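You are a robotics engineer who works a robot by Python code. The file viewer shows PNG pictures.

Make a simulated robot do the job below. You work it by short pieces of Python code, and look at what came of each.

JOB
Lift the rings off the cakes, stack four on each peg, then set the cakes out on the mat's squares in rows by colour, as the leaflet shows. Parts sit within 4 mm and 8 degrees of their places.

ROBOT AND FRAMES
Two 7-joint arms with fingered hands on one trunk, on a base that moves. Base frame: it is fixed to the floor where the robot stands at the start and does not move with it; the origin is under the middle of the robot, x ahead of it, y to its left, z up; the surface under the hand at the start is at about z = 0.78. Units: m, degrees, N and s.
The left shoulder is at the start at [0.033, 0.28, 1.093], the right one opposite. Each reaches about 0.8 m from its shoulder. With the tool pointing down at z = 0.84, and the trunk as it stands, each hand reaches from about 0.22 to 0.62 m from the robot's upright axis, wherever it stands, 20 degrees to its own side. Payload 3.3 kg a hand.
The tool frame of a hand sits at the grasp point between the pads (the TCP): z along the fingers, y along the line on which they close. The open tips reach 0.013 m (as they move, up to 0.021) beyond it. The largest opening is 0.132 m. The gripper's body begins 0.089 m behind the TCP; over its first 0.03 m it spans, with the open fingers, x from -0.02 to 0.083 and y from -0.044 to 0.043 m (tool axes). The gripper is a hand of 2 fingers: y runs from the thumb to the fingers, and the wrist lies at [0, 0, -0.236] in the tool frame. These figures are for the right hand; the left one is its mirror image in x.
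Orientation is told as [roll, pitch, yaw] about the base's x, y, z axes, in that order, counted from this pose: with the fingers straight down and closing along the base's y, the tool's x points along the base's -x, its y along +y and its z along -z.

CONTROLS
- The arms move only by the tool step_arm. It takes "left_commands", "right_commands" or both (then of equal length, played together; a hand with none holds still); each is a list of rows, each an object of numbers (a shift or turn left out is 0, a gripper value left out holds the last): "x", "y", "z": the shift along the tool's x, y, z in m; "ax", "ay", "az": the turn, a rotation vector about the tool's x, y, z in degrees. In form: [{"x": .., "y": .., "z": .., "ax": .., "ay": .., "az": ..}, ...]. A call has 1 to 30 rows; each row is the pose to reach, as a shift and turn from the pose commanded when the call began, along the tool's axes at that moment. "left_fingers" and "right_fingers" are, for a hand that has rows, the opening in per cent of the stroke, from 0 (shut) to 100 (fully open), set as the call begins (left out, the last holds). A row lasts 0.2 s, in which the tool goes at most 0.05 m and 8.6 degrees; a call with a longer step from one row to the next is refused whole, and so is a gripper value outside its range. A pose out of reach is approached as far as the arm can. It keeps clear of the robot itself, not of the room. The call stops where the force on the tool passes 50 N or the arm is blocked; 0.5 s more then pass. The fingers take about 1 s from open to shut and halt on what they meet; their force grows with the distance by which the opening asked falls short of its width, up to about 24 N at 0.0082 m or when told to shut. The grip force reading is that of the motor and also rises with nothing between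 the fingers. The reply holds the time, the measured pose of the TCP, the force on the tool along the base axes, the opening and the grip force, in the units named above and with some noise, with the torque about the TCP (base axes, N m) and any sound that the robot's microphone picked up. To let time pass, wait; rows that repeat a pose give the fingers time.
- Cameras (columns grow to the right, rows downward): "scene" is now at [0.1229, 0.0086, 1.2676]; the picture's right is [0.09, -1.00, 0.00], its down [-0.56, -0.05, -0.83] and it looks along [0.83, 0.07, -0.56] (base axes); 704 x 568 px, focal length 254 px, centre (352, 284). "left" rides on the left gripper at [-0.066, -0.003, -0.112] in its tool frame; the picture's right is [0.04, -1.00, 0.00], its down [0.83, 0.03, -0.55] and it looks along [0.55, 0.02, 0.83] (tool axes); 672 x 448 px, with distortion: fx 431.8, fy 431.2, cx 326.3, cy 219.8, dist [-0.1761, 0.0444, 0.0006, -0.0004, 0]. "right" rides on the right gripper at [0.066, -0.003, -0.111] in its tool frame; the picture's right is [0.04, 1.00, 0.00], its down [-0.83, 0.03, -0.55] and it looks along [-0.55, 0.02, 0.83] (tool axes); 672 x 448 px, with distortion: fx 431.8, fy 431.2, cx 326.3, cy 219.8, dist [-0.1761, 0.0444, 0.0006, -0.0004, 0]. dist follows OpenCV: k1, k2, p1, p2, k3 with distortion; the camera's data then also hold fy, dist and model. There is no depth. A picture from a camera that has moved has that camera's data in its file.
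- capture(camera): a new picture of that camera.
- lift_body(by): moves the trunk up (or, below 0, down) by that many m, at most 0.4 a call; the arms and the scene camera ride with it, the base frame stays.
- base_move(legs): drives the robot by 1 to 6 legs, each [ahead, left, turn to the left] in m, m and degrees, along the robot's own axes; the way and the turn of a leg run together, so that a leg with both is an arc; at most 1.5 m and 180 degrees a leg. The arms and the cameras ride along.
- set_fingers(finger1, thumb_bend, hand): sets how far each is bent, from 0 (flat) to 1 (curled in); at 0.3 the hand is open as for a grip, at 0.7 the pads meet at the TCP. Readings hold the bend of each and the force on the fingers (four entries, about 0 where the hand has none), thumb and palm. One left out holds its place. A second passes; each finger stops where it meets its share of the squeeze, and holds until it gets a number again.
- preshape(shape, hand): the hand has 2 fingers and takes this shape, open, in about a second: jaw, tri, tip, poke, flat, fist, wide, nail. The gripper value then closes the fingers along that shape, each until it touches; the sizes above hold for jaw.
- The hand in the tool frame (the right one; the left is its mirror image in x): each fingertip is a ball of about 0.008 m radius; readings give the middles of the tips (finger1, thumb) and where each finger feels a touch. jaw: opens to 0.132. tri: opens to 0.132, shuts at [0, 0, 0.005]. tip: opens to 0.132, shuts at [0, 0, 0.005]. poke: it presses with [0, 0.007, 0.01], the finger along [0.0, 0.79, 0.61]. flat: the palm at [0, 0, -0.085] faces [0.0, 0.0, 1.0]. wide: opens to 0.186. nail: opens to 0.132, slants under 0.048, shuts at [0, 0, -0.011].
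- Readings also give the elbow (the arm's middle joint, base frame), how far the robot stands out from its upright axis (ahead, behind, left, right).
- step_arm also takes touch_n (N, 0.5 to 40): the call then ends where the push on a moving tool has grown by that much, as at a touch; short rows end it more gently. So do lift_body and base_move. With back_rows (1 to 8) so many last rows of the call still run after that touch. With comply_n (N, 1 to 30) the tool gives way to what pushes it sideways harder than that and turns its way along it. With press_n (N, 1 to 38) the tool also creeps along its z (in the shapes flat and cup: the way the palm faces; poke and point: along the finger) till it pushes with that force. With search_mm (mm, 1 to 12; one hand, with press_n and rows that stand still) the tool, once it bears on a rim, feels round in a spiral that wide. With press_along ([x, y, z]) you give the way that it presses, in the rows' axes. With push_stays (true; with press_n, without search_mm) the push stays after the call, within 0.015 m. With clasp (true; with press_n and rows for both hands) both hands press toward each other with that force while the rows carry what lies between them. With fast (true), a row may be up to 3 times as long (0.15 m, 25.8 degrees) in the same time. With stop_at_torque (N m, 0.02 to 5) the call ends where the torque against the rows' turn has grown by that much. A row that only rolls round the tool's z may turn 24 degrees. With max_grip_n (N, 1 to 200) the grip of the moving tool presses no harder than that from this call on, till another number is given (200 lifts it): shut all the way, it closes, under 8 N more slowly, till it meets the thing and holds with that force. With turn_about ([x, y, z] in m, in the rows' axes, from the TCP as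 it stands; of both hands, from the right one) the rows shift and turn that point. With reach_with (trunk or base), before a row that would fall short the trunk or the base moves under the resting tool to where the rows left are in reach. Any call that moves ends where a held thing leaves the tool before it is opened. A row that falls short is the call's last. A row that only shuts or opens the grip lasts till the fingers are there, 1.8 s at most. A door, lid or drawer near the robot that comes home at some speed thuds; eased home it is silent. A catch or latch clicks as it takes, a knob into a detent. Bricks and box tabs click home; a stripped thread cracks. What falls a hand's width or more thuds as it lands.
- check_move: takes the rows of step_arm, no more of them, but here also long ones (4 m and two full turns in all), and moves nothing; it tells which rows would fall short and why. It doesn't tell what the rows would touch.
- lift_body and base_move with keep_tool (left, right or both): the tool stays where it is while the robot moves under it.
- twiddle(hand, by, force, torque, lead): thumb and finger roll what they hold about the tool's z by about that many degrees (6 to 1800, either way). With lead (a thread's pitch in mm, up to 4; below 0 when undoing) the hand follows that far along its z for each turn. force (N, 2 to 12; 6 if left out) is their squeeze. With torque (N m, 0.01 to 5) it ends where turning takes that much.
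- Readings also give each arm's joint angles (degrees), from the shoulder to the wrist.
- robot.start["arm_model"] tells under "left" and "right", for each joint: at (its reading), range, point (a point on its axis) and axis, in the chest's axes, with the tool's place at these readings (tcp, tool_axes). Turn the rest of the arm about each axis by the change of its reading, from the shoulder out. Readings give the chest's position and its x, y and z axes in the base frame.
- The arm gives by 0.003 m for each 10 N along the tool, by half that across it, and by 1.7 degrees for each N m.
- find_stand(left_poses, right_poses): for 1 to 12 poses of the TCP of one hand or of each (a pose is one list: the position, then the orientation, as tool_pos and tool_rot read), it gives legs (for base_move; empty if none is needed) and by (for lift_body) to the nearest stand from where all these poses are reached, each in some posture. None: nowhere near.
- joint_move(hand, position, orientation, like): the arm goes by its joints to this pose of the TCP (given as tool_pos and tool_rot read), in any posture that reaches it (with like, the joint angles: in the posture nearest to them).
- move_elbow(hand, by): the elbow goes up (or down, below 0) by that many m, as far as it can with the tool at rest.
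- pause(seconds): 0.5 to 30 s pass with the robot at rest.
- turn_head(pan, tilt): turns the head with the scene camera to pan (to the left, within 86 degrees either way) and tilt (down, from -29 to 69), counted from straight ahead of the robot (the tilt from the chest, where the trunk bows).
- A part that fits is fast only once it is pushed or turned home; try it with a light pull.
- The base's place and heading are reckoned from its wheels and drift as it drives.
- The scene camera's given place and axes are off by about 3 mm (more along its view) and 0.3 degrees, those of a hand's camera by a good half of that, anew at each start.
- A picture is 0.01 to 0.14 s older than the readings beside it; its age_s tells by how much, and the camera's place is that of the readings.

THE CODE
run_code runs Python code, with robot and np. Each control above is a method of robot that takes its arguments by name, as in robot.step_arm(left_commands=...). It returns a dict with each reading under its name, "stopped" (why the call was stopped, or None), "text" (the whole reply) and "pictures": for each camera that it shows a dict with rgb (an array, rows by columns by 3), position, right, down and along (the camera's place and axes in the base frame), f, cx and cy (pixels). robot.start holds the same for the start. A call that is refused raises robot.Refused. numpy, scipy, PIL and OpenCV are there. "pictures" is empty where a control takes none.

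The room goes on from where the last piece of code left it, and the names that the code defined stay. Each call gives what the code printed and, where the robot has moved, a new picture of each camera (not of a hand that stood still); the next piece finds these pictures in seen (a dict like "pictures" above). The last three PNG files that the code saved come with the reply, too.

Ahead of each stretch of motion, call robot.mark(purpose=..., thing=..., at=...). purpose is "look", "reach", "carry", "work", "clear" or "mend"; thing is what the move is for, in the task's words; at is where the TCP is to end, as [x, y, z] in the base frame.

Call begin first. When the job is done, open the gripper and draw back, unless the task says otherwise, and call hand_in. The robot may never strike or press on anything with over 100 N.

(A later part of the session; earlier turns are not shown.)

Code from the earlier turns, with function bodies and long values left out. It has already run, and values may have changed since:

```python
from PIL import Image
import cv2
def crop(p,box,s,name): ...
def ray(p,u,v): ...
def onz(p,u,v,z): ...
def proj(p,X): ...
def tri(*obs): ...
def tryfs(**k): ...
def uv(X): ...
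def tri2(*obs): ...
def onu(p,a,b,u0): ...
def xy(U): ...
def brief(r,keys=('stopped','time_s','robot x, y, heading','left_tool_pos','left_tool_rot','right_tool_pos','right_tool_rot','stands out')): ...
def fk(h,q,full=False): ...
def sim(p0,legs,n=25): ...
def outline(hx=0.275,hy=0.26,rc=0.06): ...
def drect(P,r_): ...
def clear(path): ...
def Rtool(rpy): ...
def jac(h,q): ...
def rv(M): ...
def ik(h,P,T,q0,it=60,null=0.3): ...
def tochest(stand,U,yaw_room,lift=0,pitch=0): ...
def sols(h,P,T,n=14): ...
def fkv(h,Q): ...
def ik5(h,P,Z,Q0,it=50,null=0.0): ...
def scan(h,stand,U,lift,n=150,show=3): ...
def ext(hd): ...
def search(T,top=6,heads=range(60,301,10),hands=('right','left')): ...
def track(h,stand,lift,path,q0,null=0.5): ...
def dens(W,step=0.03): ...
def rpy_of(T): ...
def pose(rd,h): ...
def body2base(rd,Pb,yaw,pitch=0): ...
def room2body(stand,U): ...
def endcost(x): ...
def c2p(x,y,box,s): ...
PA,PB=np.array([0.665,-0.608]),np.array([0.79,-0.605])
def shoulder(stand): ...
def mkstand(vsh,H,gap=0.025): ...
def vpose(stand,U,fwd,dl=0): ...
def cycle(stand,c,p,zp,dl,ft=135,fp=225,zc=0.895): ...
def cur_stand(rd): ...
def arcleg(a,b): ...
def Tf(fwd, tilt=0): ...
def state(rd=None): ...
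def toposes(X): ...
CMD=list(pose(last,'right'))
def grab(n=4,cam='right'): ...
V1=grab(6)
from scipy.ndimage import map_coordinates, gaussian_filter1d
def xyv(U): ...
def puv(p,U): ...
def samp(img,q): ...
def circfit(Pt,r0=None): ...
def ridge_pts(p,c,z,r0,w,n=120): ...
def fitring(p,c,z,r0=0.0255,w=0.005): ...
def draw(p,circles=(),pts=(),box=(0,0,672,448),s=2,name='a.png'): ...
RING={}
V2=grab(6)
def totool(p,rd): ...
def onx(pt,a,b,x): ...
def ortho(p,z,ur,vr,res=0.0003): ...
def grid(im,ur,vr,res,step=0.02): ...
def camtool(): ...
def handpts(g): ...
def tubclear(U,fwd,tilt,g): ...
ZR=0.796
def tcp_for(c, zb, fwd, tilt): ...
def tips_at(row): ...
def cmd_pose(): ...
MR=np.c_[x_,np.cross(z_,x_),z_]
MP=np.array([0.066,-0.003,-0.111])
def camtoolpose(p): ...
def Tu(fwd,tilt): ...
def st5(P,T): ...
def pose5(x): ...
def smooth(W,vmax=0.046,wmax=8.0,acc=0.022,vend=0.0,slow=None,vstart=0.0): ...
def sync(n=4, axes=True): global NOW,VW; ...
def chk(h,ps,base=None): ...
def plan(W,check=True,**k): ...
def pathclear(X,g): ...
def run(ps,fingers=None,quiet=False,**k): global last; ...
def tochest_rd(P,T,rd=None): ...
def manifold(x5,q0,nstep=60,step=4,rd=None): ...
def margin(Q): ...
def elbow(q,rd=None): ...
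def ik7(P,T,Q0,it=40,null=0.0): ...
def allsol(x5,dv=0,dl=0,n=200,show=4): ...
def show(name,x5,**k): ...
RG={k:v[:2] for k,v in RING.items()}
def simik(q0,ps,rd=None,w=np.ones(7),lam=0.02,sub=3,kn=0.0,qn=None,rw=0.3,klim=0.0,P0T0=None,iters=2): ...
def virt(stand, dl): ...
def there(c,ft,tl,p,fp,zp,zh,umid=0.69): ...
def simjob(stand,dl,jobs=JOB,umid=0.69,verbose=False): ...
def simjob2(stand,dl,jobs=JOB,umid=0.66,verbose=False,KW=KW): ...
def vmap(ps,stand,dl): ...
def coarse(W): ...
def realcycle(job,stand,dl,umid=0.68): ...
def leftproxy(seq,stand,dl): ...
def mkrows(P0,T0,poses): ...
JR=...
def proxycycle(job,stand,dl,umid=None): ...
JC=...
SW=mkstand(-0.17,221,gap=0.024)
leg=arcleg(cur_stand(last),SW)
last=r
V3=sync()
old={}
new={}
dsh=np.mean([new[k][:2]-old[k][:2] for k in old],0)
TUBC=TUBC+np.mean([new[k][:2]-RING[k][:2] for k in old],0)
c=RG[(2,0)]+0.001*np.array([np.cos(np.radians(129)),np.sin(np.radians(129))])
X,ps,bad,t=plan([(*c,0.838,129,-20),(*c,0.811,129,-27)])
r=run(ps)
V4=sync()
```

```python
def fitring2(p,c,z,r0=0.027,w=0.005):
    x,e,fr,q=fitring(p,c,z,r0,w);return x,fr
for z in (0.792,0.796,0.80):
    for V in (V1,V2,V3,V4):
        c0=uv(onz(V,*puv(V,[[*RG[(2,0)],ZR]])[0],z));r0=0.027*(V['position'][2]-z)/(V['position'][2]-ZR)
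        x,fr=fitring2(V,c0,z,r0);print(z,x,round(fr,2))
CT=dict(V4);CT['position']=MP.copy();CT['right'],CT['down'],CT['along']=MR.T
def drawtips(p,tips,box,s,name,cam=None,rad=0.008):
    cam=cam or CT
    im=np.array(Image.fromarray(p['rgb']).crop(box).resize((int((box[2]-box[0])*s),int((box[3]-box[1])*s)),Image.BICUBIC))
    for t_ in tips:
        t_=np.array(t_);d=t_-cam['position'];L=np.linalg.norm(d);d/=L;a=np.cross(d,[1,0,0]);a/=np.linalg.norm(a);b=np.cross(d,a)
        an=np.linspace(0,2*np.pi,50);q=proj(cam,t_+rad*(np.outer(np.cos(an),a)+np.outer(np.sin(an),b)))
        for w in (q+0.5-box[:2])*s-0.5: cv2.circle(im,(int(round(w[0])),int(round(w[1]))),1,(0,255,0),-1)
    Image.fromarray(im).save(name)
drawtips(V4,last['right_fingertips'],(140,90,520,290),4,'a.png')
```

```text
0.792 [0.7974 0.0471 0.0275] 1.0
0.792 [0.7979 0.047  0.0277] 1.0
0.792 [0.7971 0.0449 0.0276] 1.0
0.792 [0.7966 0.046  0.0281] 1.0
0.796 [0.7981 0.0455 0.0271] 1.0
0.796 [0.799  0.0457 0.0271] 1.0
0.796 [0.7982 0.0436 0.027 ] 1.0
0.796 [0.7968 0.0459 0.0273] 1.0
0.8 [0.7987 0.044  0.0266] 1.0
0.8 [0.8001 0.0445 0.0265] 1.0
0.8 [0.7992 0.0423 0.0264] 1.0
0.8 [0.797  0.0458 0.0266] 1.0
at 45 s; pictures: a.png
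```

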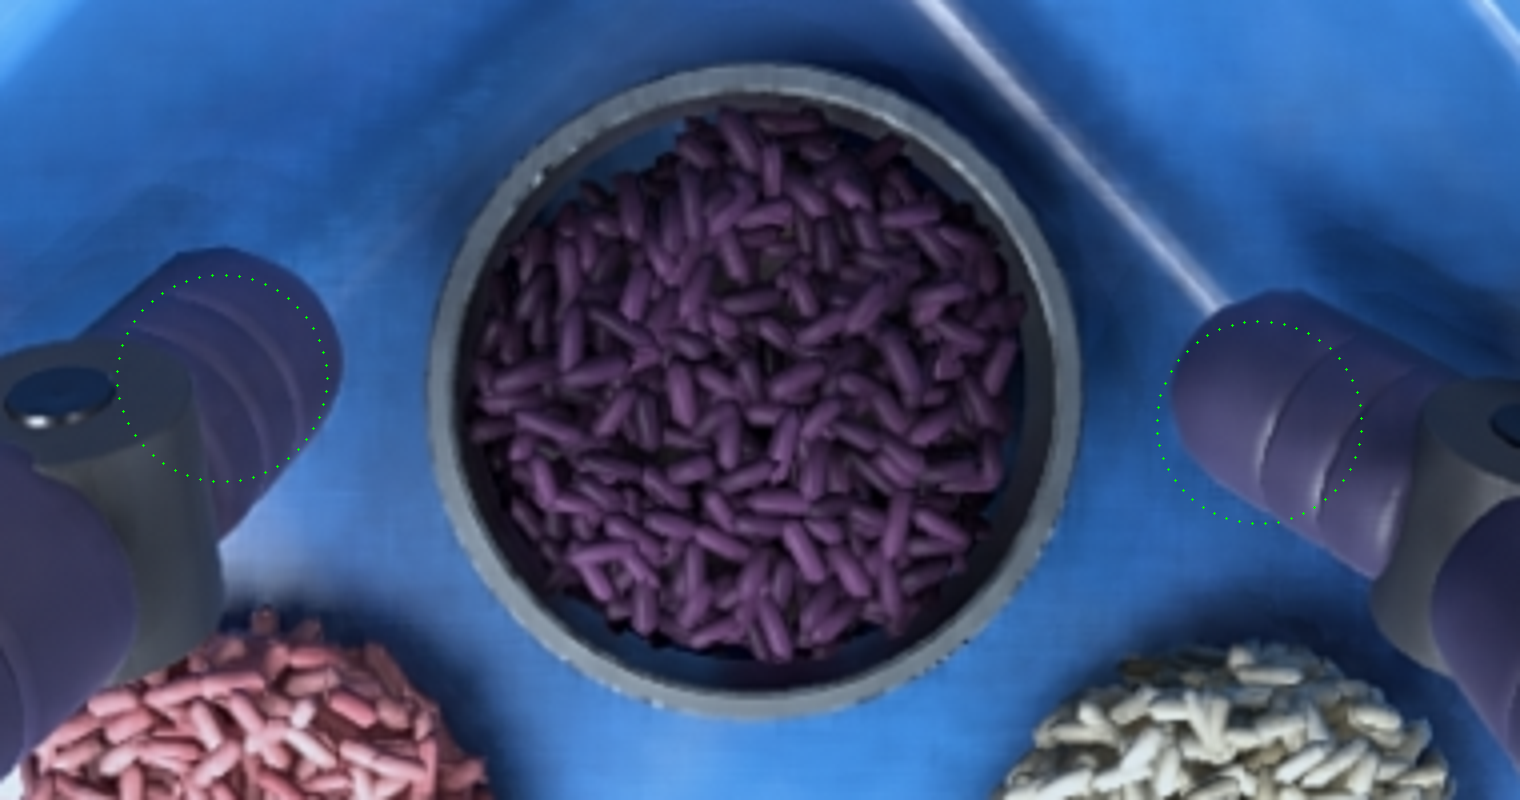

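```python
DM=MR@np.array([-0.00115,0.0021,0.0])
def fixcam(p):
    if p.get('fixed'): return p
    P,T=camtoolpose(p);p=dict(p);p['tool']=(P,T);p['position']=p['position']+T@DM;p['fixed']=True;return p
def sync(n=4,axes=True):
    global VW,NOW
    VW=fixcam(grab(n));P,T=VW['tool']
    CMD[:]=[P,cmd_pose()[1] if axes else CMD[1]];NOW=st5(P,T);return VW
CT['position']=MP+DM
V1,V2,V3,V4=[fixcam(v) for v in(V1,V2,V3,V4)]
ZR=0.801;RR=0.0266
for V in (V1,V2,V3,V4):
    x,fr=fitring2(V,RG[(2,0)],ZR,RR);print(x,fr)
c=x[:2]+0.0007*np.array([np.cos(np.radians(129)),np.sin(np.radians(129))]);print(c,NOW)
zs_=[0.808,0.803,0.7995]+list(np.arange(0.7975,0.7859,-0.0015));zs_+=[zs_[-1]+0.002]
ps=[pose5([*c,z,129,-27]) for z in zs_];print(chk('right',ps),tubclear(uv(ps[-1][0]),129,-27,0.064))
robot.mark(purpose="reach",thing="first ring",at=list(pose5([*c,0.794,129,-27])[0]))
r=run(ps,touch_n=1.5,back_rows=1);print(r['text'][:200]);V5=sync();print(NOW)
```

```text
[0.7983 0.0461 0.0266] 1.0
[0.7998 0.0466 0.0265] 1.0
[0.7989 0.0444 0.0264] 1.0
[0.7965 0.0482 0.0265] 1.0
[0.7961 0.0487] [  0.7977   0.0459   0.8127 129.0669 -27.0713]
([], 'every row is in reach') (np.float64(0.00236613466091775), np.float64(0.006115837332280088))
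t 47.7 stop None at [  0.7946   0.0484   0.795  129.     -27.2   ] err [-1.5 -0.3  5.9] F [0.7, 0.7, 0.0] gap 0.0653 grip 0.1 
   tips [[0.0, 0.0404, 0.0061], [0.001, -0.0408, 0.0045]] ff [0.1, 0.0, 0.1, 0.1, 0.1, 0.1] q [36.9, 84.3, -124.0, 58.1, 0.7, 54.0, 96.5] chest z 1.2872
   NOTE ['a touch in row 10; it went on from row 12']
time_s: 47.7
left_tool_pos: [1.1441, -0.6035, 1.2647]
left_tool_rot: [0.0, 0.1, -132.0]
left_contact_force: [-0.6, 0.3, 0.0]
left_ft_torque: [-0.01, -0.04, 0.01]
left_finger_gap: 0.1319
left_gripper_f
[  0.796    0.0488   0.7932 129.038  -26.9817]
at 48 s; pictures: scene, right
```

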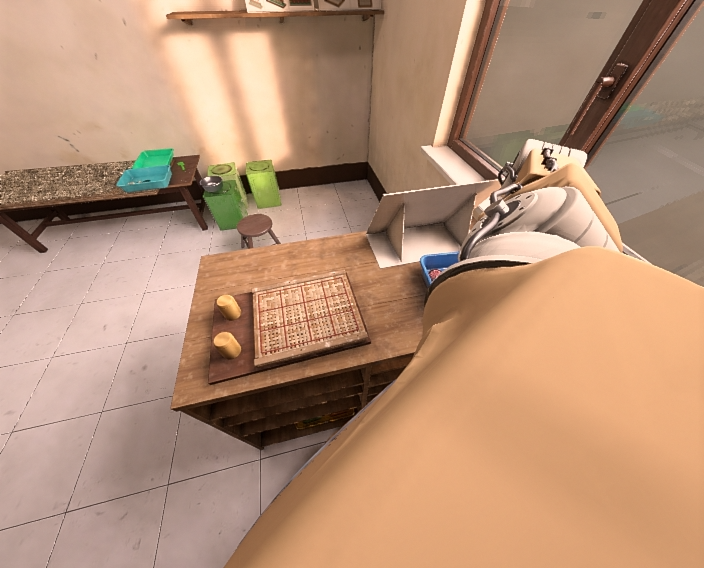

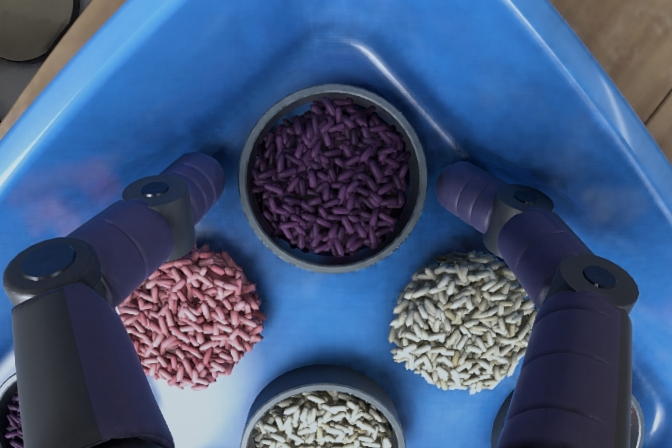

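```python
ZF=0.7835
x,fr=fitring2(V5,c,ZR,RR);print('ring',x,fr)
x0=st5(*CMD)
X=np.r_[[x0],smooth([x0,[x0[0],x0[1],0.835,129,-27]],slow=lambda X:0.005+np.maximum(X[:,2]-0.806,0)*0.8)]
print(X[:,2]);ps=[pose5(x) for x in X];ps[0]=tuple(CMD);print(chk('right',ps))
robot.mark(purpose="carry",thing="first ring",at=list(pose5([*PB,0.812,110,-27])[0]))
r=run(ps,fingers=0,max_grip_n=8);V6=sync();print(NOW)
```

```text
ring [0.7965 0.0478 0.0264] 1.0
[0.7932 0.7974 0.8017 0.8059 0.8119 0.8238 0.835 ]
([], 'every row is in reach')
t 50.3 stop None at [  0.7938   0.0478   0.8373 129.     -27.2   ] err [-2.2 -0.9  2.2] F [-0.2, -0.1, 0.0] gap 0.0518 grip 7.9 
   tips [[-0.0004, 0.0334, 0.0047], [0.0, -0.0344, 0.0037]] ff [6.9, 0.0, 0.0, 0.0, 7.0, 0.1] q [50.4, 93.2, -119.5, 65.6, -29.2, 51.1, 76.6] chest z 1.2872
[  0.794    0.0472   0.838  129.1137 -26.994 ]
at 50 s; pictures: scene, right
```

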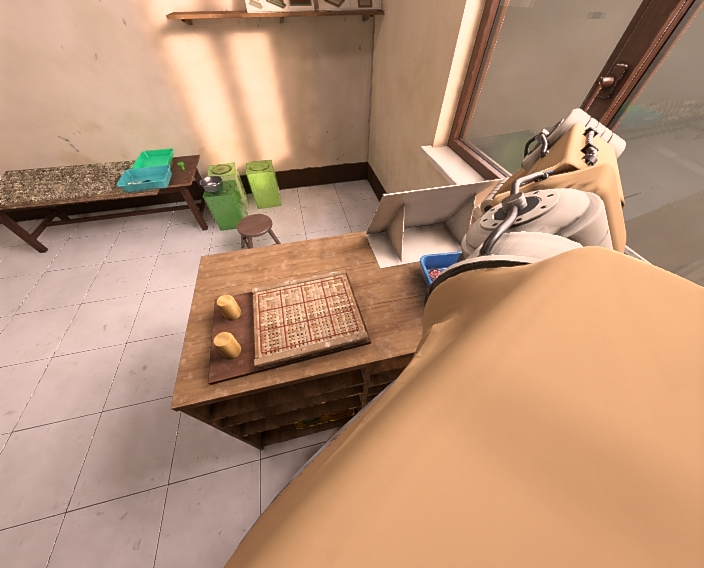

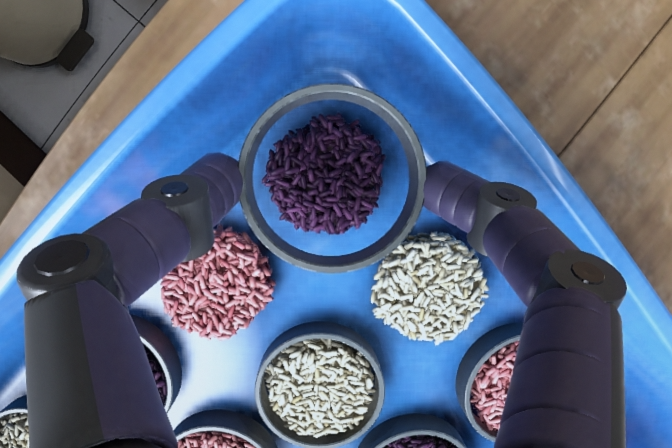

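```python
S6=grab(5,'scene')
crop(S6,(195,280,275,375),10,'a.png')
for n,a,b in [('A',223.3,300.5),('B',221,340.5)]:
    print(n,[uv(onz(S6,a,b,z)).round(4) for z in (0.862,0.872)])
xr,fr=fitring2(V6,NOW[:2],NOW[2]+0.008,RR);print('held ring',xr,fr,xr[:2]-NOW[:2])
for fp in (110,125):
    X,ps,bad,t=plan([(0.792,0.04,0.866,129,-27),(0.775,-0.06,0.876,126,-27),(0.775,-0.3,0.885,(129+fp)/2,-27),(*PB,0.90,fp,-27)]);print(len(ps),t,pathclear(X,0.055))
```

```text
A [array([ 0.6628, -0.6075,  0.862 ]), array([ 0.6713, -0.6031,  0.872 ])]
B [array([ 0.7908, -0.6031,  0.862 ]), array([ 0.7972, -0.5988,  0.872 ])]
held ring [0.7947 0.0465 0.0263] 0.95 [ 0.0007 -0.0007]
17 every row is in reach [0.0174 0.0174]
17 every row is in reach [0.0174 0.0174]
at 50 s; pictures: scene, a.png
```

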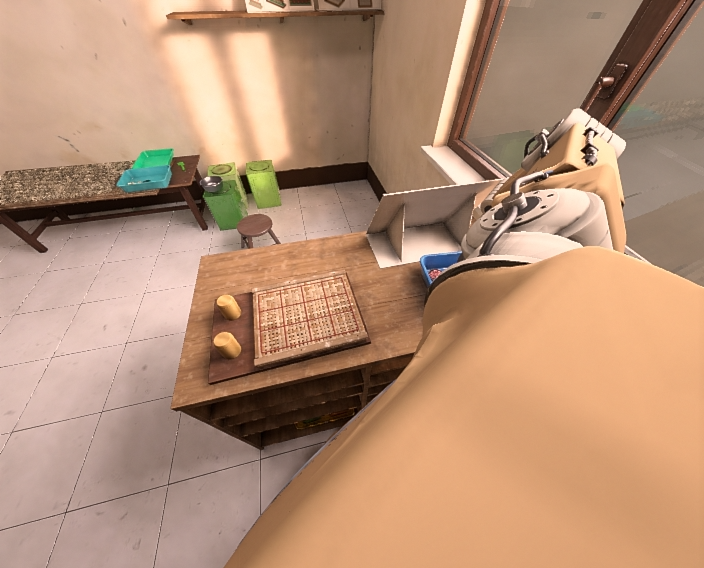

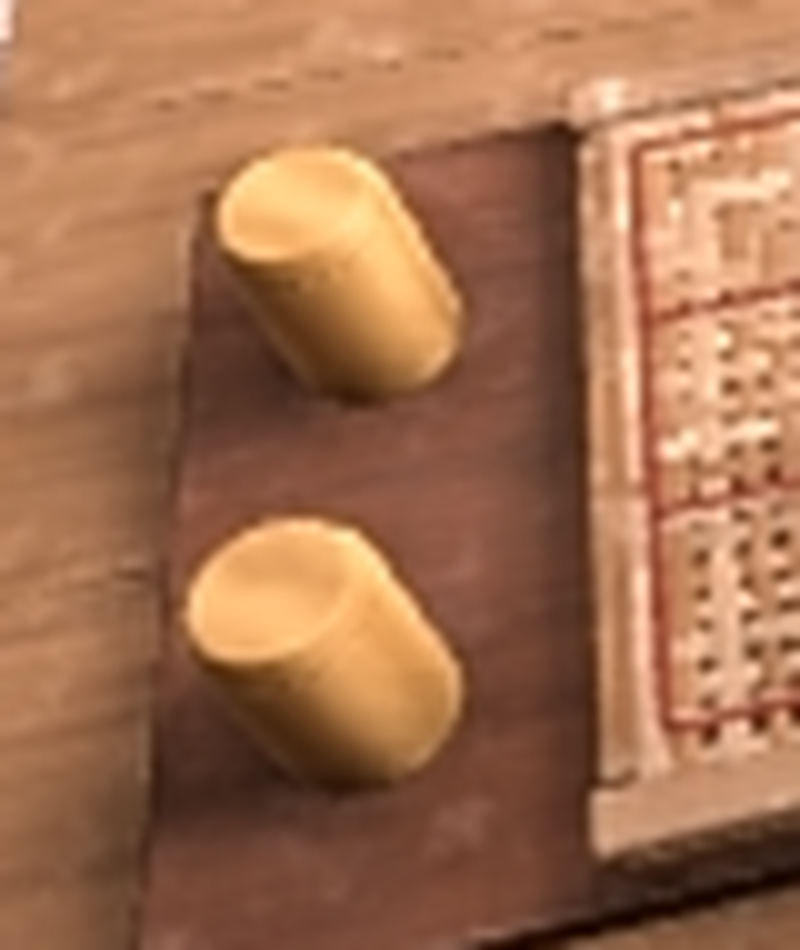

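```python
PB=np.array([0.793,-0.602]);PA=np.array([0.666,-0.606])
def ahead(ps,W,nmax=30):
    # thin the planned rows and add what is to follow
    W=[pose5(w) for w in coarse(W)];k=int(np.ceil(len(ps)/(nmax-len(W)-1)));sub=ps[::-1][::k][::-1]
    bad,t=chk('right',sub+W);return [b-len(sub) for b in bad],t[:170]
for fp in (112,125):
    X,ps,bad,t=plan([(0.792,0.04,0.866,129,-27),(0.775,-0.06,0.876,126,-27),(0.775,-0.3,0.885,(129+fp)/2,-27),(*PB,0.90,fp,-27)])
    print(fp,bad,ahead(ps,[(*PB,0.80,fp,-27),(*PB,0.89,fp,-27),(0.77,-0.3,0.875,160,-25),(0.78,0.0,0.87,200,-25),(*RG[2,2],0.86,219,-25),(*RG[2,2],0.793,219,-25)]))
fp=112
X,ps,bad,t=plan([(0.792,0.04,0.866,129,-27),(0.775,-0.06,0.876,126,-27),(0.775,-0.3,0.885,(129+fp)/2,-27),(*PB,0.90,fp,-27)]);assert not bad
r=run(ps);V7=sync();print(NOW)
```

```text
112 [] ([], 'every row is in reach')
125 [] ([], 'every row is in reach')
t 54.8 stop None at [  0.7941  -0.6013   0.8991 112.0544 -27.1001] err [ 1.1  0.8 -0.9] F [0.1, -0.3, -0.9] gap 0.0517 grip 7.8 
   tips [[-0.0004, 0.0334, 0.0047], [0.0, -0.0344, 0.0037]] ff [6.8, 0.0, 0.0, 0.1, 6.8, 0.0] q [76.1, 25.1, -90.6, 71.2, -54.9, 1.8, 152.8] chest z 1.2873
[  0.7936  -0.5998   0.8968 112.0402 -27.1902]
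at 55 s; pictures: scene, right
```

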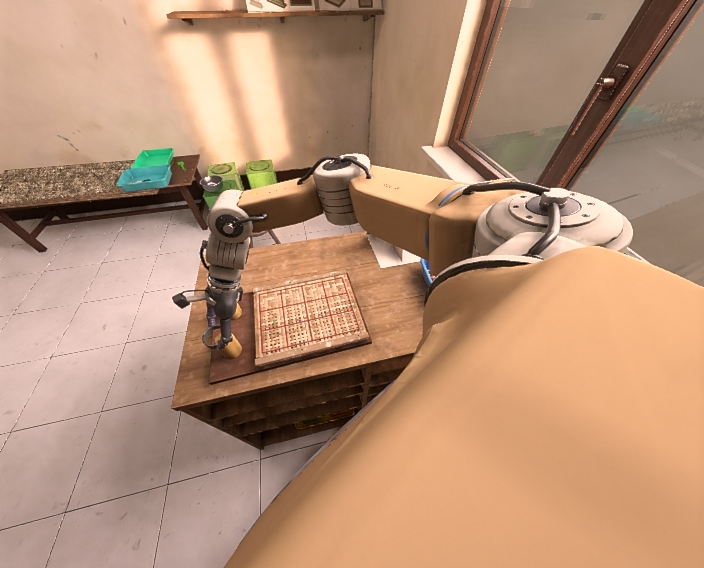

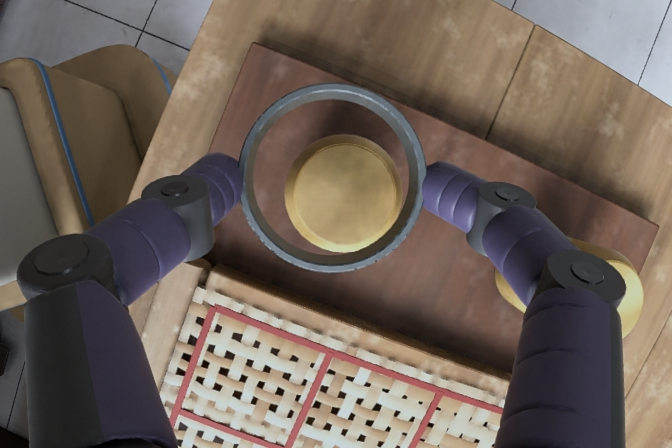

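```python
def edgefit(p,img,c,z,r0,w=0.004,sign=-1,n=180,angs=None,thr=3):
    c=np.array(c[:2],float)
    for it in range(3):
        an=np.linspace(0,2*np.pi,n,endpoint=False) if angs is None else angs;rr=np.arange(r0-w,r0+w,0.0001)
        U=np.stack([c[0]+np.outer(np.cos(an),rr),c[1]+np.outer(np.sin(an),rr),np.full((len(an),len(rr)),z)],-1).reshape(-1,3)
        I=samp(img,puv(p,U)).reshape(len(an),-1);D=np.nan_to_num(sign*gaussian_filter1d(I,3,axis=1,order=1));i=D.argmax(1);ok=D.max(1)>thr/10
        Pt=c+np.c_[np.cos(an),np.sin(an)][ok]*rr[i][ok,None];x,e,fr=circfit(Pt,np.r_[c,r0]);c=x[:2];r0=x[2];w=max(w/2,0.0012)
    return x,round(fr*ok.mean(),2)
def yellow(p): a=p['rgb'].astype(float);return (a[...,0]+a[...,1])/2-a[...,2]
print(uv(V7['position']))
for z in (0.855,0.865,0.875):
    c0=uv(onz(V7,344,193,z));r0=59/431.8*np.linalg.norm(V7['position']-xy(c0));print(z,edgefit(V7,yellow(V7),c0,z,r0,0.003))
xr,fr=fitring2(V7,NOW[:2],NOW[2]+0.0085,RR);print('held ring',xr,fr,xr[:2]-NOW[:2])
crop(V7,(220,70,450,290),5,'a.png')
ur=(0.62,0.88);vr=(-0.69,-0.45)
Image.fromarray(grid(ortho(V7,0.825,ur,vr),ur,vr,0.0003)).save('b.png')
```

```text
[ 0.7988 -0.6016  1.0303]
0.855 (array([ 0.7856, -0.5977,  0.0241]), np.float64(0.98))
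0.865 (array([ 0.7864, -0.5979,  0.0227]), np.float64(0.99))
0.875 (array([ 0.7872, -0.5981,  0.0213]), np.float64(0.99))
held ring [ 0.7937 -0.6007  0.026 ] 0.8166666666666667 [ 0.0001 -0.0008]
at 55 s; pictures: a.png, b.png
```

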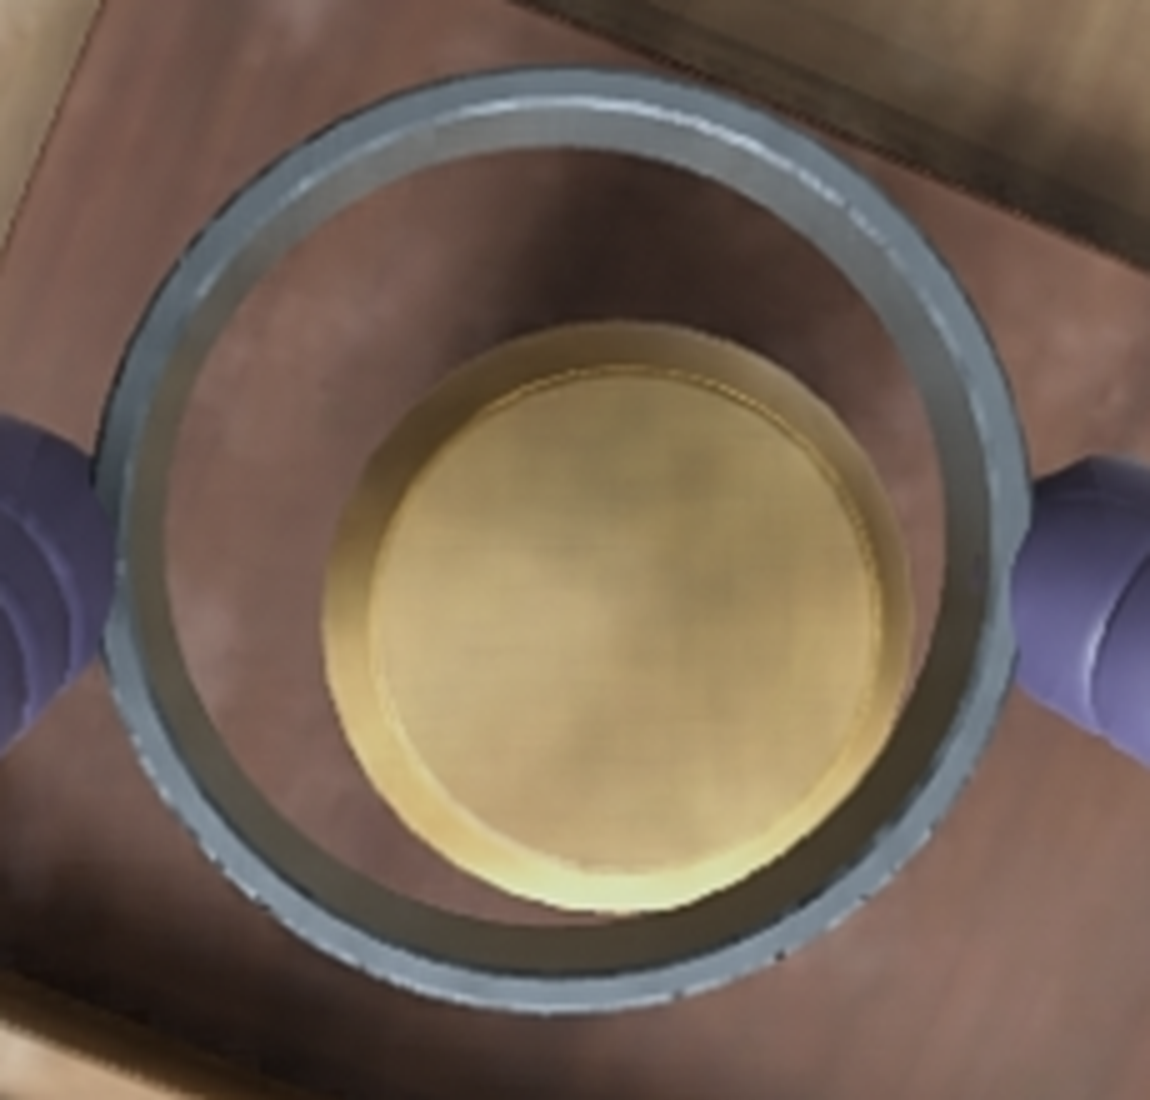

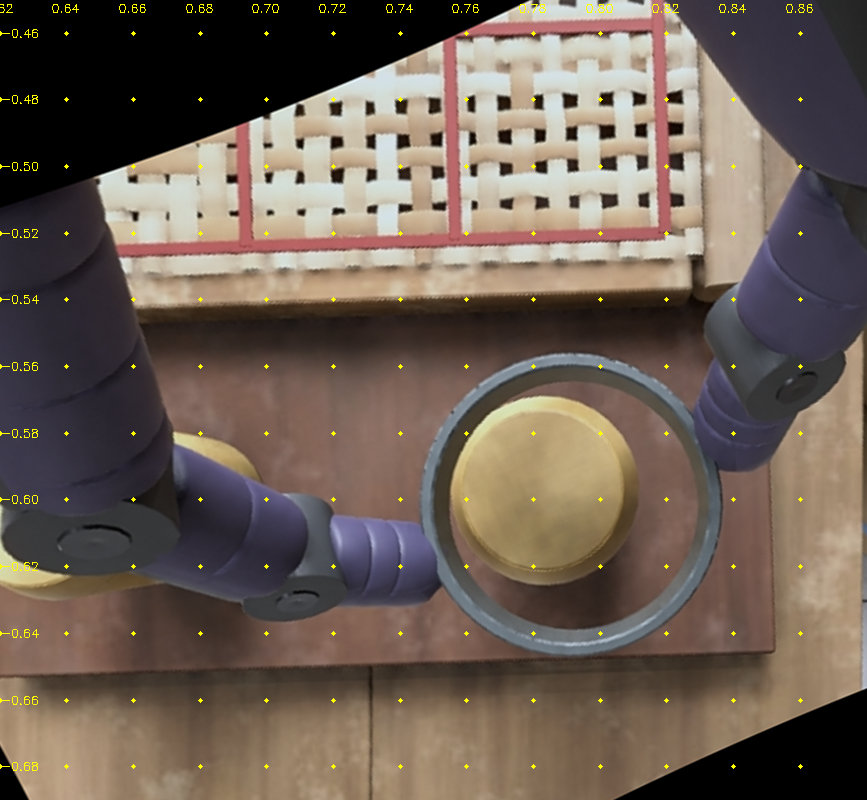

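```python
PB=np.array([0.7862,-0.5979]);off=np.array([0.0001,-0.0007])
c=PB-off
X,ps,bad,t=plan([(*c,0.884,112,-27)],acc=0.012);print(len(ps),t);assert not bad
r=run(ps);V8=sync();print(NOW)
for z in (0.855,0.86,0.865,0.87):
    o=[]
    for V in (V7,V8):
        r0=0.0227*(V['position'][2]-z)/(V['position'][2]-0.865);o.append(edgefit(V,yellow(V),PB,z,r0,0.003)[0])
    print(z,o)
xr,fr=fitring2(V8,NOW[:2],NOW[2]+0.0085,RR);print('held ring',xr,fr,xr[:2]-NOW[:2])
```

```text
2 every row is in reach
t 55.6 stop None at [  0.7859  -0.5973   0.8848 112.1    -27.1   ] err [-0.2 -0.1  0.8] F [-0.4, -0.9, -0.3] gap 0.0517 grip 7.7 
   tips [[-0.0004, 0.0334, 0.0047], [0.0, -0.0344, 0.0037]] ff [6.8, 0.0, 0.1, 0.1, 6.8, 0.0] q [74.9, 24.5, -91.3, 67.9, -53.5, 3.0, 150.2] chest z 1.2873
[  0.7874  -0.5979   0.883  112.0555 -27.1975]
0.855 [array([ 0.7856, -0.5977,  0.0241]), array([ 0.7865, -0.5989,  0.024 ])]
0.86 [array([ 0.786 , -0.5978,  0.0234]), array([ 0.7856, -0.5977,  0.0219])]
0.865 [array([ 0.7864, -0.5979,  0.0227]), array([ 0.7869, -0.5989,  0.0225])]
0.87 [array([ 0.7868, -0.598 ,  0.022 ]), array([ 0.7871, -0.599 ,  0.0218])]
held ring [ 0.7876 -0.5989  0.0261] 0.9083333333333333 [ 0.0002 -0.001 ]
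at 56 s; pictures: scene, right
```

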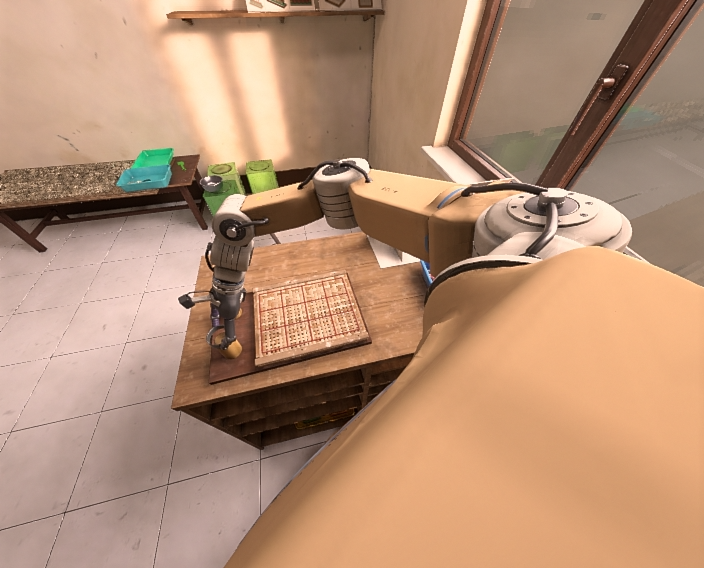

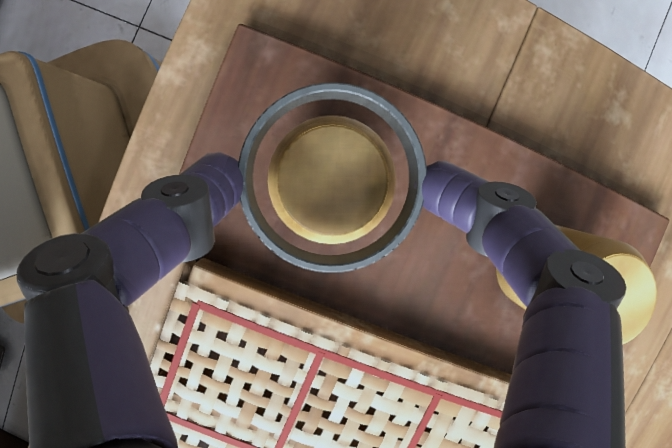

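```python
x0=st5(*CMD);c=x0[:2]+[-0.0006,0]
zs_=list(np.arange(0.877,0.816,-0.006))+list(np.arange(0.815,0.7975,-0.002));zs_+=[zs_[-1]+0.001]
ps=[pose5([*c,z,112,-27]) for z in zs_];print(len(ps),chk('right',ps),np.round(zs_,3))
r=run(ps,touch_n=2.5,back_rows=1);V9=sync();print(NOW)
```

```text
21 ([], 'every row is in reach') [0.877 0.871 0.865 0.859 0.853 0.847 0.841 0.835 0.829 0.823 0.817 0.815 0.813 0.811 0.809 0.807 0.805 0.803 0.801 0.799 0.8  ]
t 58.8 stop None at [  0.786   -0.5981   0.841  112.0544 -27.1001] err [-0.8 -0.2 41. ] F [-0.4, 0.7, 0.1] gap 0.0517 grip 7.5 
   tips [[-0.0004, 0.0334, 0.0047], [0.0, -0.0344, 0.0037]] ff [7.2, 0.1, 0.0, 0.1, 7.2, 0.1] q [70.1, 21.3, -92.6, 59.9, -49.1, 4.0, 145.0] chest z 1.2873
   NOTE ['a touch in row 9; it went on from row 21']
[  0.7858  -0.6001   0.8398 111.9495 -27.2346]
at 59 s; pictures: scene, right
```

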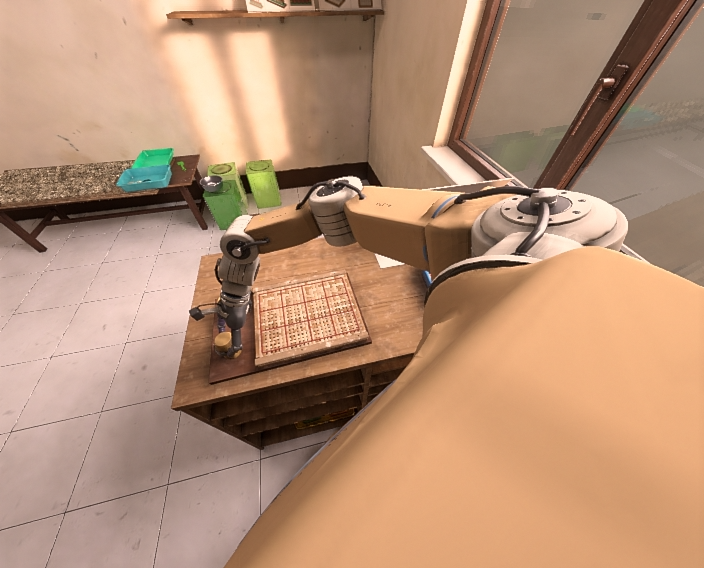

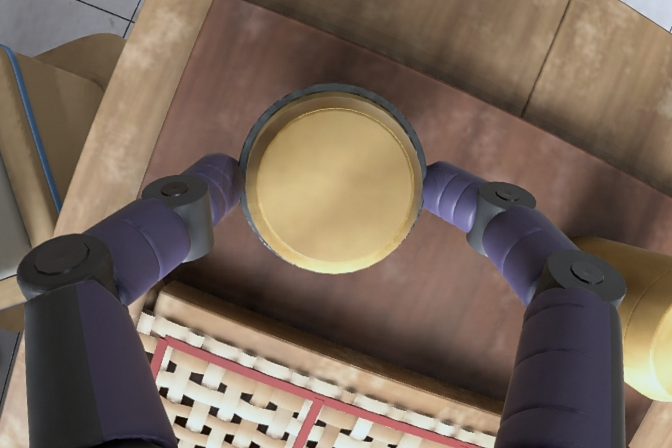

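```python
for z in (0.862,0.865,0.868):
    o=[]
    for V in (V7,V8,V9):
        r0=0.0227*(V['position'][2]-z)/(V['position'][2]-0.865);o.append(edgefit(V,yellow(V),PB,z,r0,0.002)[0])
    print(z,o)
print('ring centre',NOW[:2]+[0.0002,-0.001])
draw(V9,[(*(NOW[:2]+[0.0002,-0.001]),NOW[2]+0.0085,0.0274)],box=(220,70,450,290),s=5)
crop(seen['scene'],(180,260,280,380),8,'b.png')
print(r['right_ft_torque'])
```

```text
0.862 [array([ 0.7862, -0.5978,  0.0231]), array([ 0.7867, -0.5989,  0.023 ]), array([ 0.786 , -0.6008,  0.0233])]
0.865 [array([ 0.7864, -0.5979,  0.0227]), array([ 0.7869, -0.5989,  0.0225]), array([ 0.7851, -0.5989,  0.0211])]
0.868 [array([ 0.7866, -0.598 ,  0.0223]), array([ 0.787 , -0.5989,  0.0221]), array([ 0.7863, -0.6008,  0.0221])]
ring centre [ 0.786  -0.6011]
[0.0, 0.02, 0.02]
at 59 s; pictures: a.png, b.png
```

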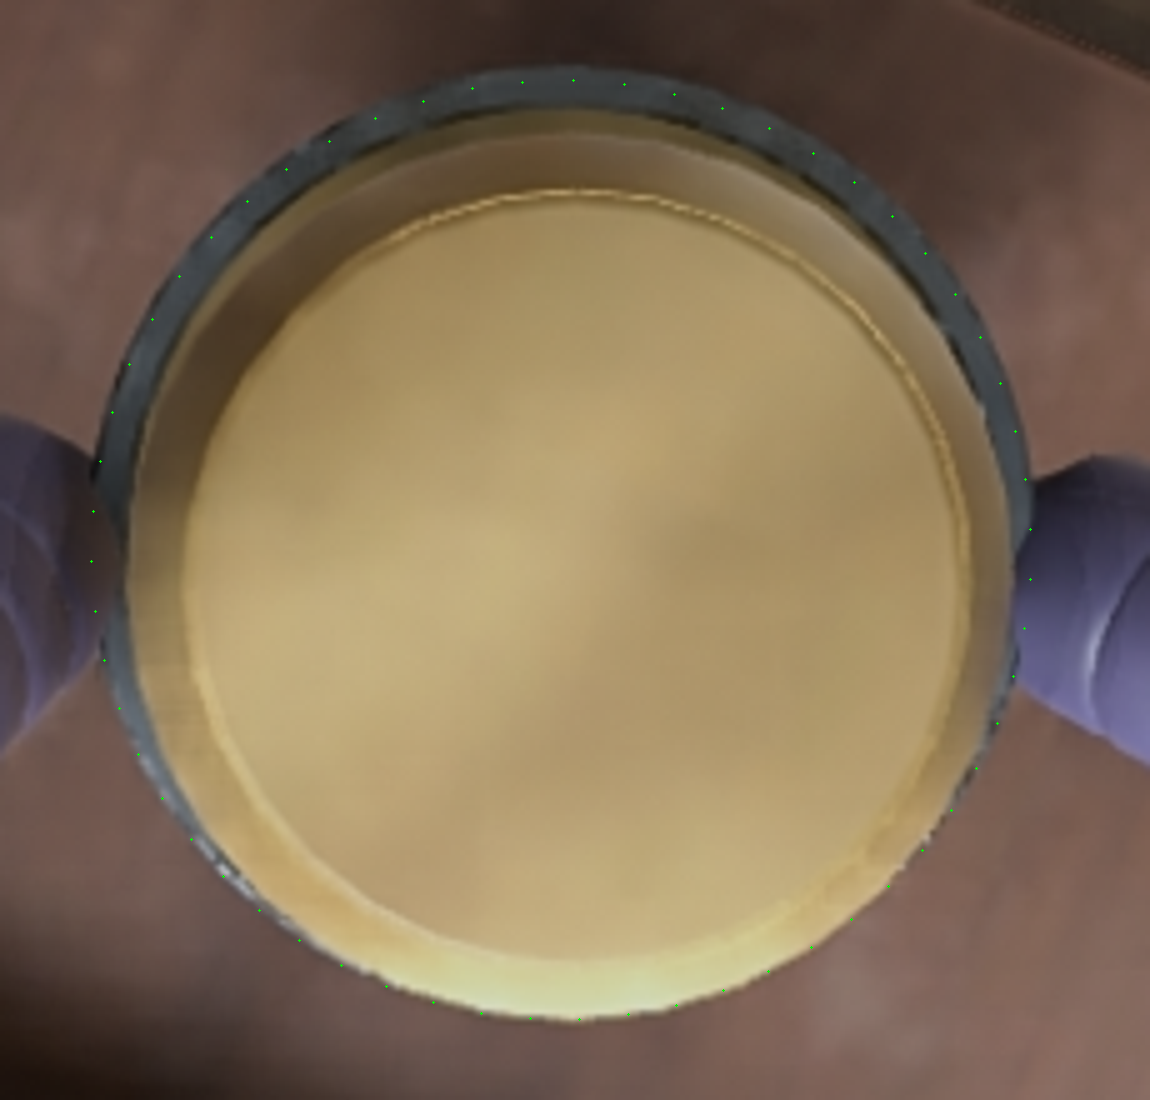

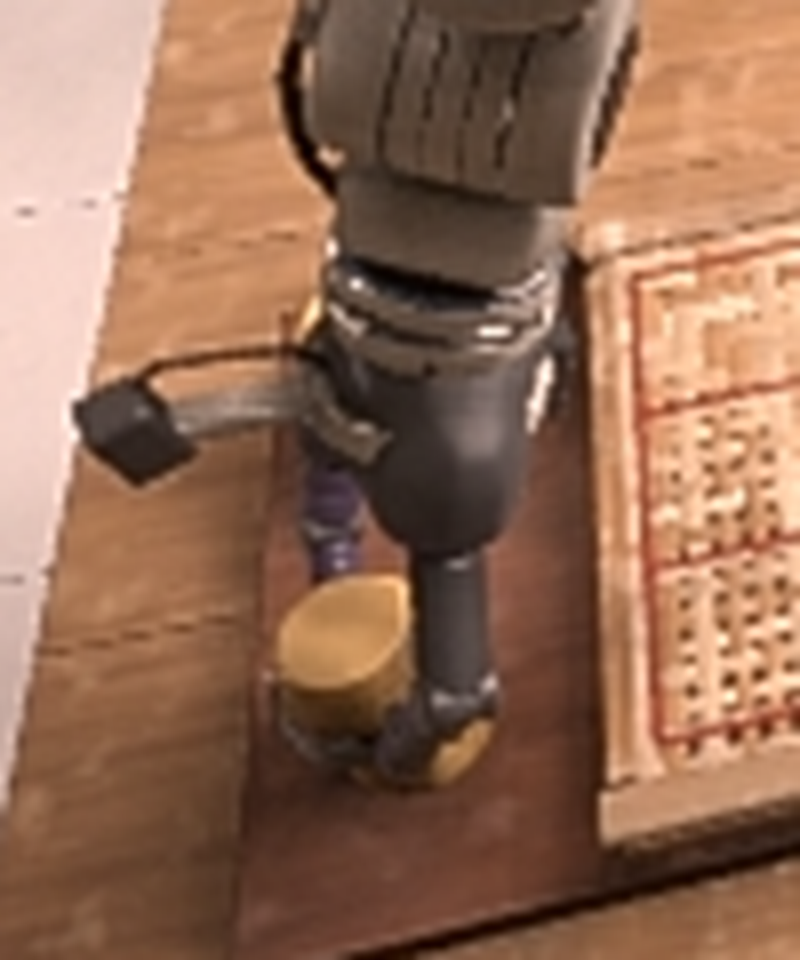

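```python
x0=st5(*CMD);c=x0[:2]+[0.0002,0.0006]
zs_=list(np.arange(0.835,0.819,-0.005))+list(np.arange(0.817,0.7965,-0.002));zs_+=[zs_[-1]+0.001]
ps=[pose5([*c,z,112,-27]) for z in zs_];print(len(ps),chk('right',ps),np.round(zs_,3))
r=run(ps,touch_n=4,back_rows=1);V10=sync();print(NOW)
```

```text
16 ([], 'every row is in reach') [0.835 0.83  0.825 0.82  0.817 0.815 0.813 0.811 0.809 0.807 0.805 0.803 0.801 0.799 0.797 0.798]
t 62.4 stop None at [  0.7853  -0.5977   0.8075 112.1    -27.1   ] err [-0.6  1.8  9.5] F [1.0, -0.9, 0.2] gap 0.0517 grip 7.9 
   tips [[-0.0004, 0.0334, 0.0047], [0.0, -0.0344, 0.0037]] ff [7.2, 0.1, 0.0, 0.0, 7.2, 0.1] q [66.5, 17.9, -93.9, 51.4, -45.6, 6.4, 140.6] chest z 1.2872
   NOTE ['a touch in row 14; it went on from row 16']
[  0.7859  -0.5972   0.807  112.0333 -27.1508]
at 62 s; pictures: scene, right
```

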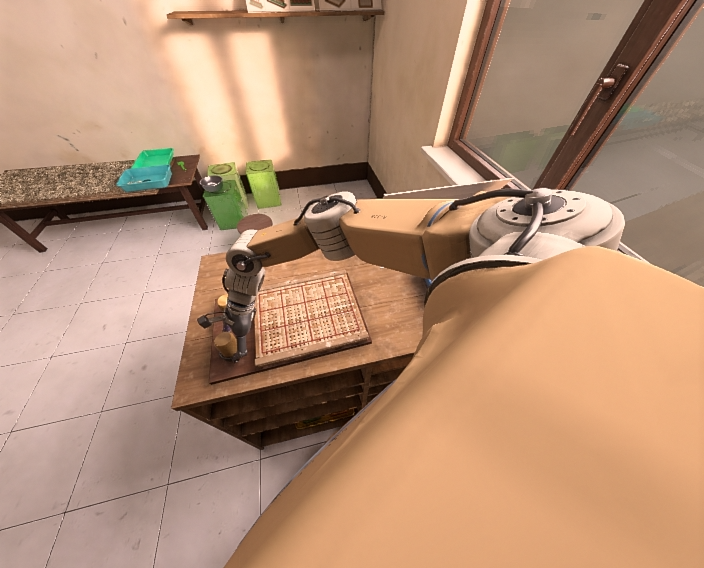

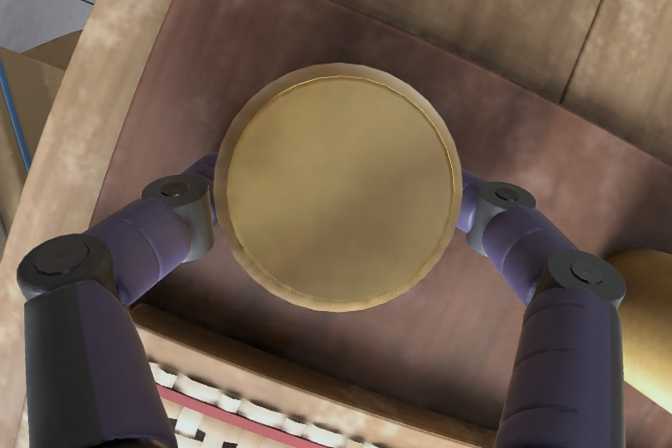

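```python
VS=dict(V1=V1,V2=V2,V3=V3,V4=V4,V5=V5,V6=V6)
def visible(p,c,z):
    q=puv(p,[[c[0],c[1],z]])[0];return 20<q[0]<652 and 20<q[1]<428
EST={}
for k in [(1,1),(0,0),(0,1),(1,2),(0,3),(2,2),(2,3)]:
    g=RG[k]+(RG[k]-[0.84,0.0])*(-0.02);EST[k]={}
    for n,V in VS.items():
        if not visible(V,g,ZR): continue
        try: x,fr=fitring2(V,g,ZR,RR,w=0.006)
        except Exception as e: continue
        if fr>0.3: EST[k][n]=(x,fr)
    print(k,' '.join('%s %s %.2f'%(n,x.round(4),fr) for n,(x,fr) in EST[k].items()))
ur=(0.61,0.88);vr=(-0.02,0.31)
Image.fromarray(grid(ortho(V1,0.797,ur,vr),ur,vr,0.0003)).save('a.png')
```

```text
(1, 1) V1 [0.7403 0.1176 0.0266] 0.94 V2 [0.7423 0.1179 0.0264] 0.93 V3 [0.7415 0.115  0.0263] 0.93 V4 [0.7388 0.1188 0.0264] 0.51 V6 [0.737  0.1182 0.0267] 0.82
(0, 0) V1 [0.6693 0.0595 0.0264] 0.91 V2 [0.6714 0.0604 0.0263] 0.86 V3 [0.6712 0.0577 0.0261] 0.91 V6 [0.6657 0.0599 0.0265] 0.38
(0, 1) V1 [0.676  0.124  0.0266] 0.93 V2 [0.6783 0.1245 0.0264] 0.96 V3 [0.6778 0.1214 0.0262] 0.96
(1, 2) V1 [0.747  0.1825 0.0267] 0.98 V2 [0.7491 0.1823 0.0265] 0.99 V3 [0.748  0.1791 0.0263] 1.00
(0, 3) V1 [0.6894 0.2534 0.0264] 0.97 V2 [0.692  0.2532 0.0263] 0.96 V3 [0.6911 0.2492 0.0261] 0.98
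(2, 2) V1 [0.8118 0.1759 0.0267] 0.78 V2 [0.8136 0.1755 0.0266] 0.63 V3 [0.8121 0.1726 0.0264] 0.57
(2, 3)
at 62 s; pictures: a.png
```

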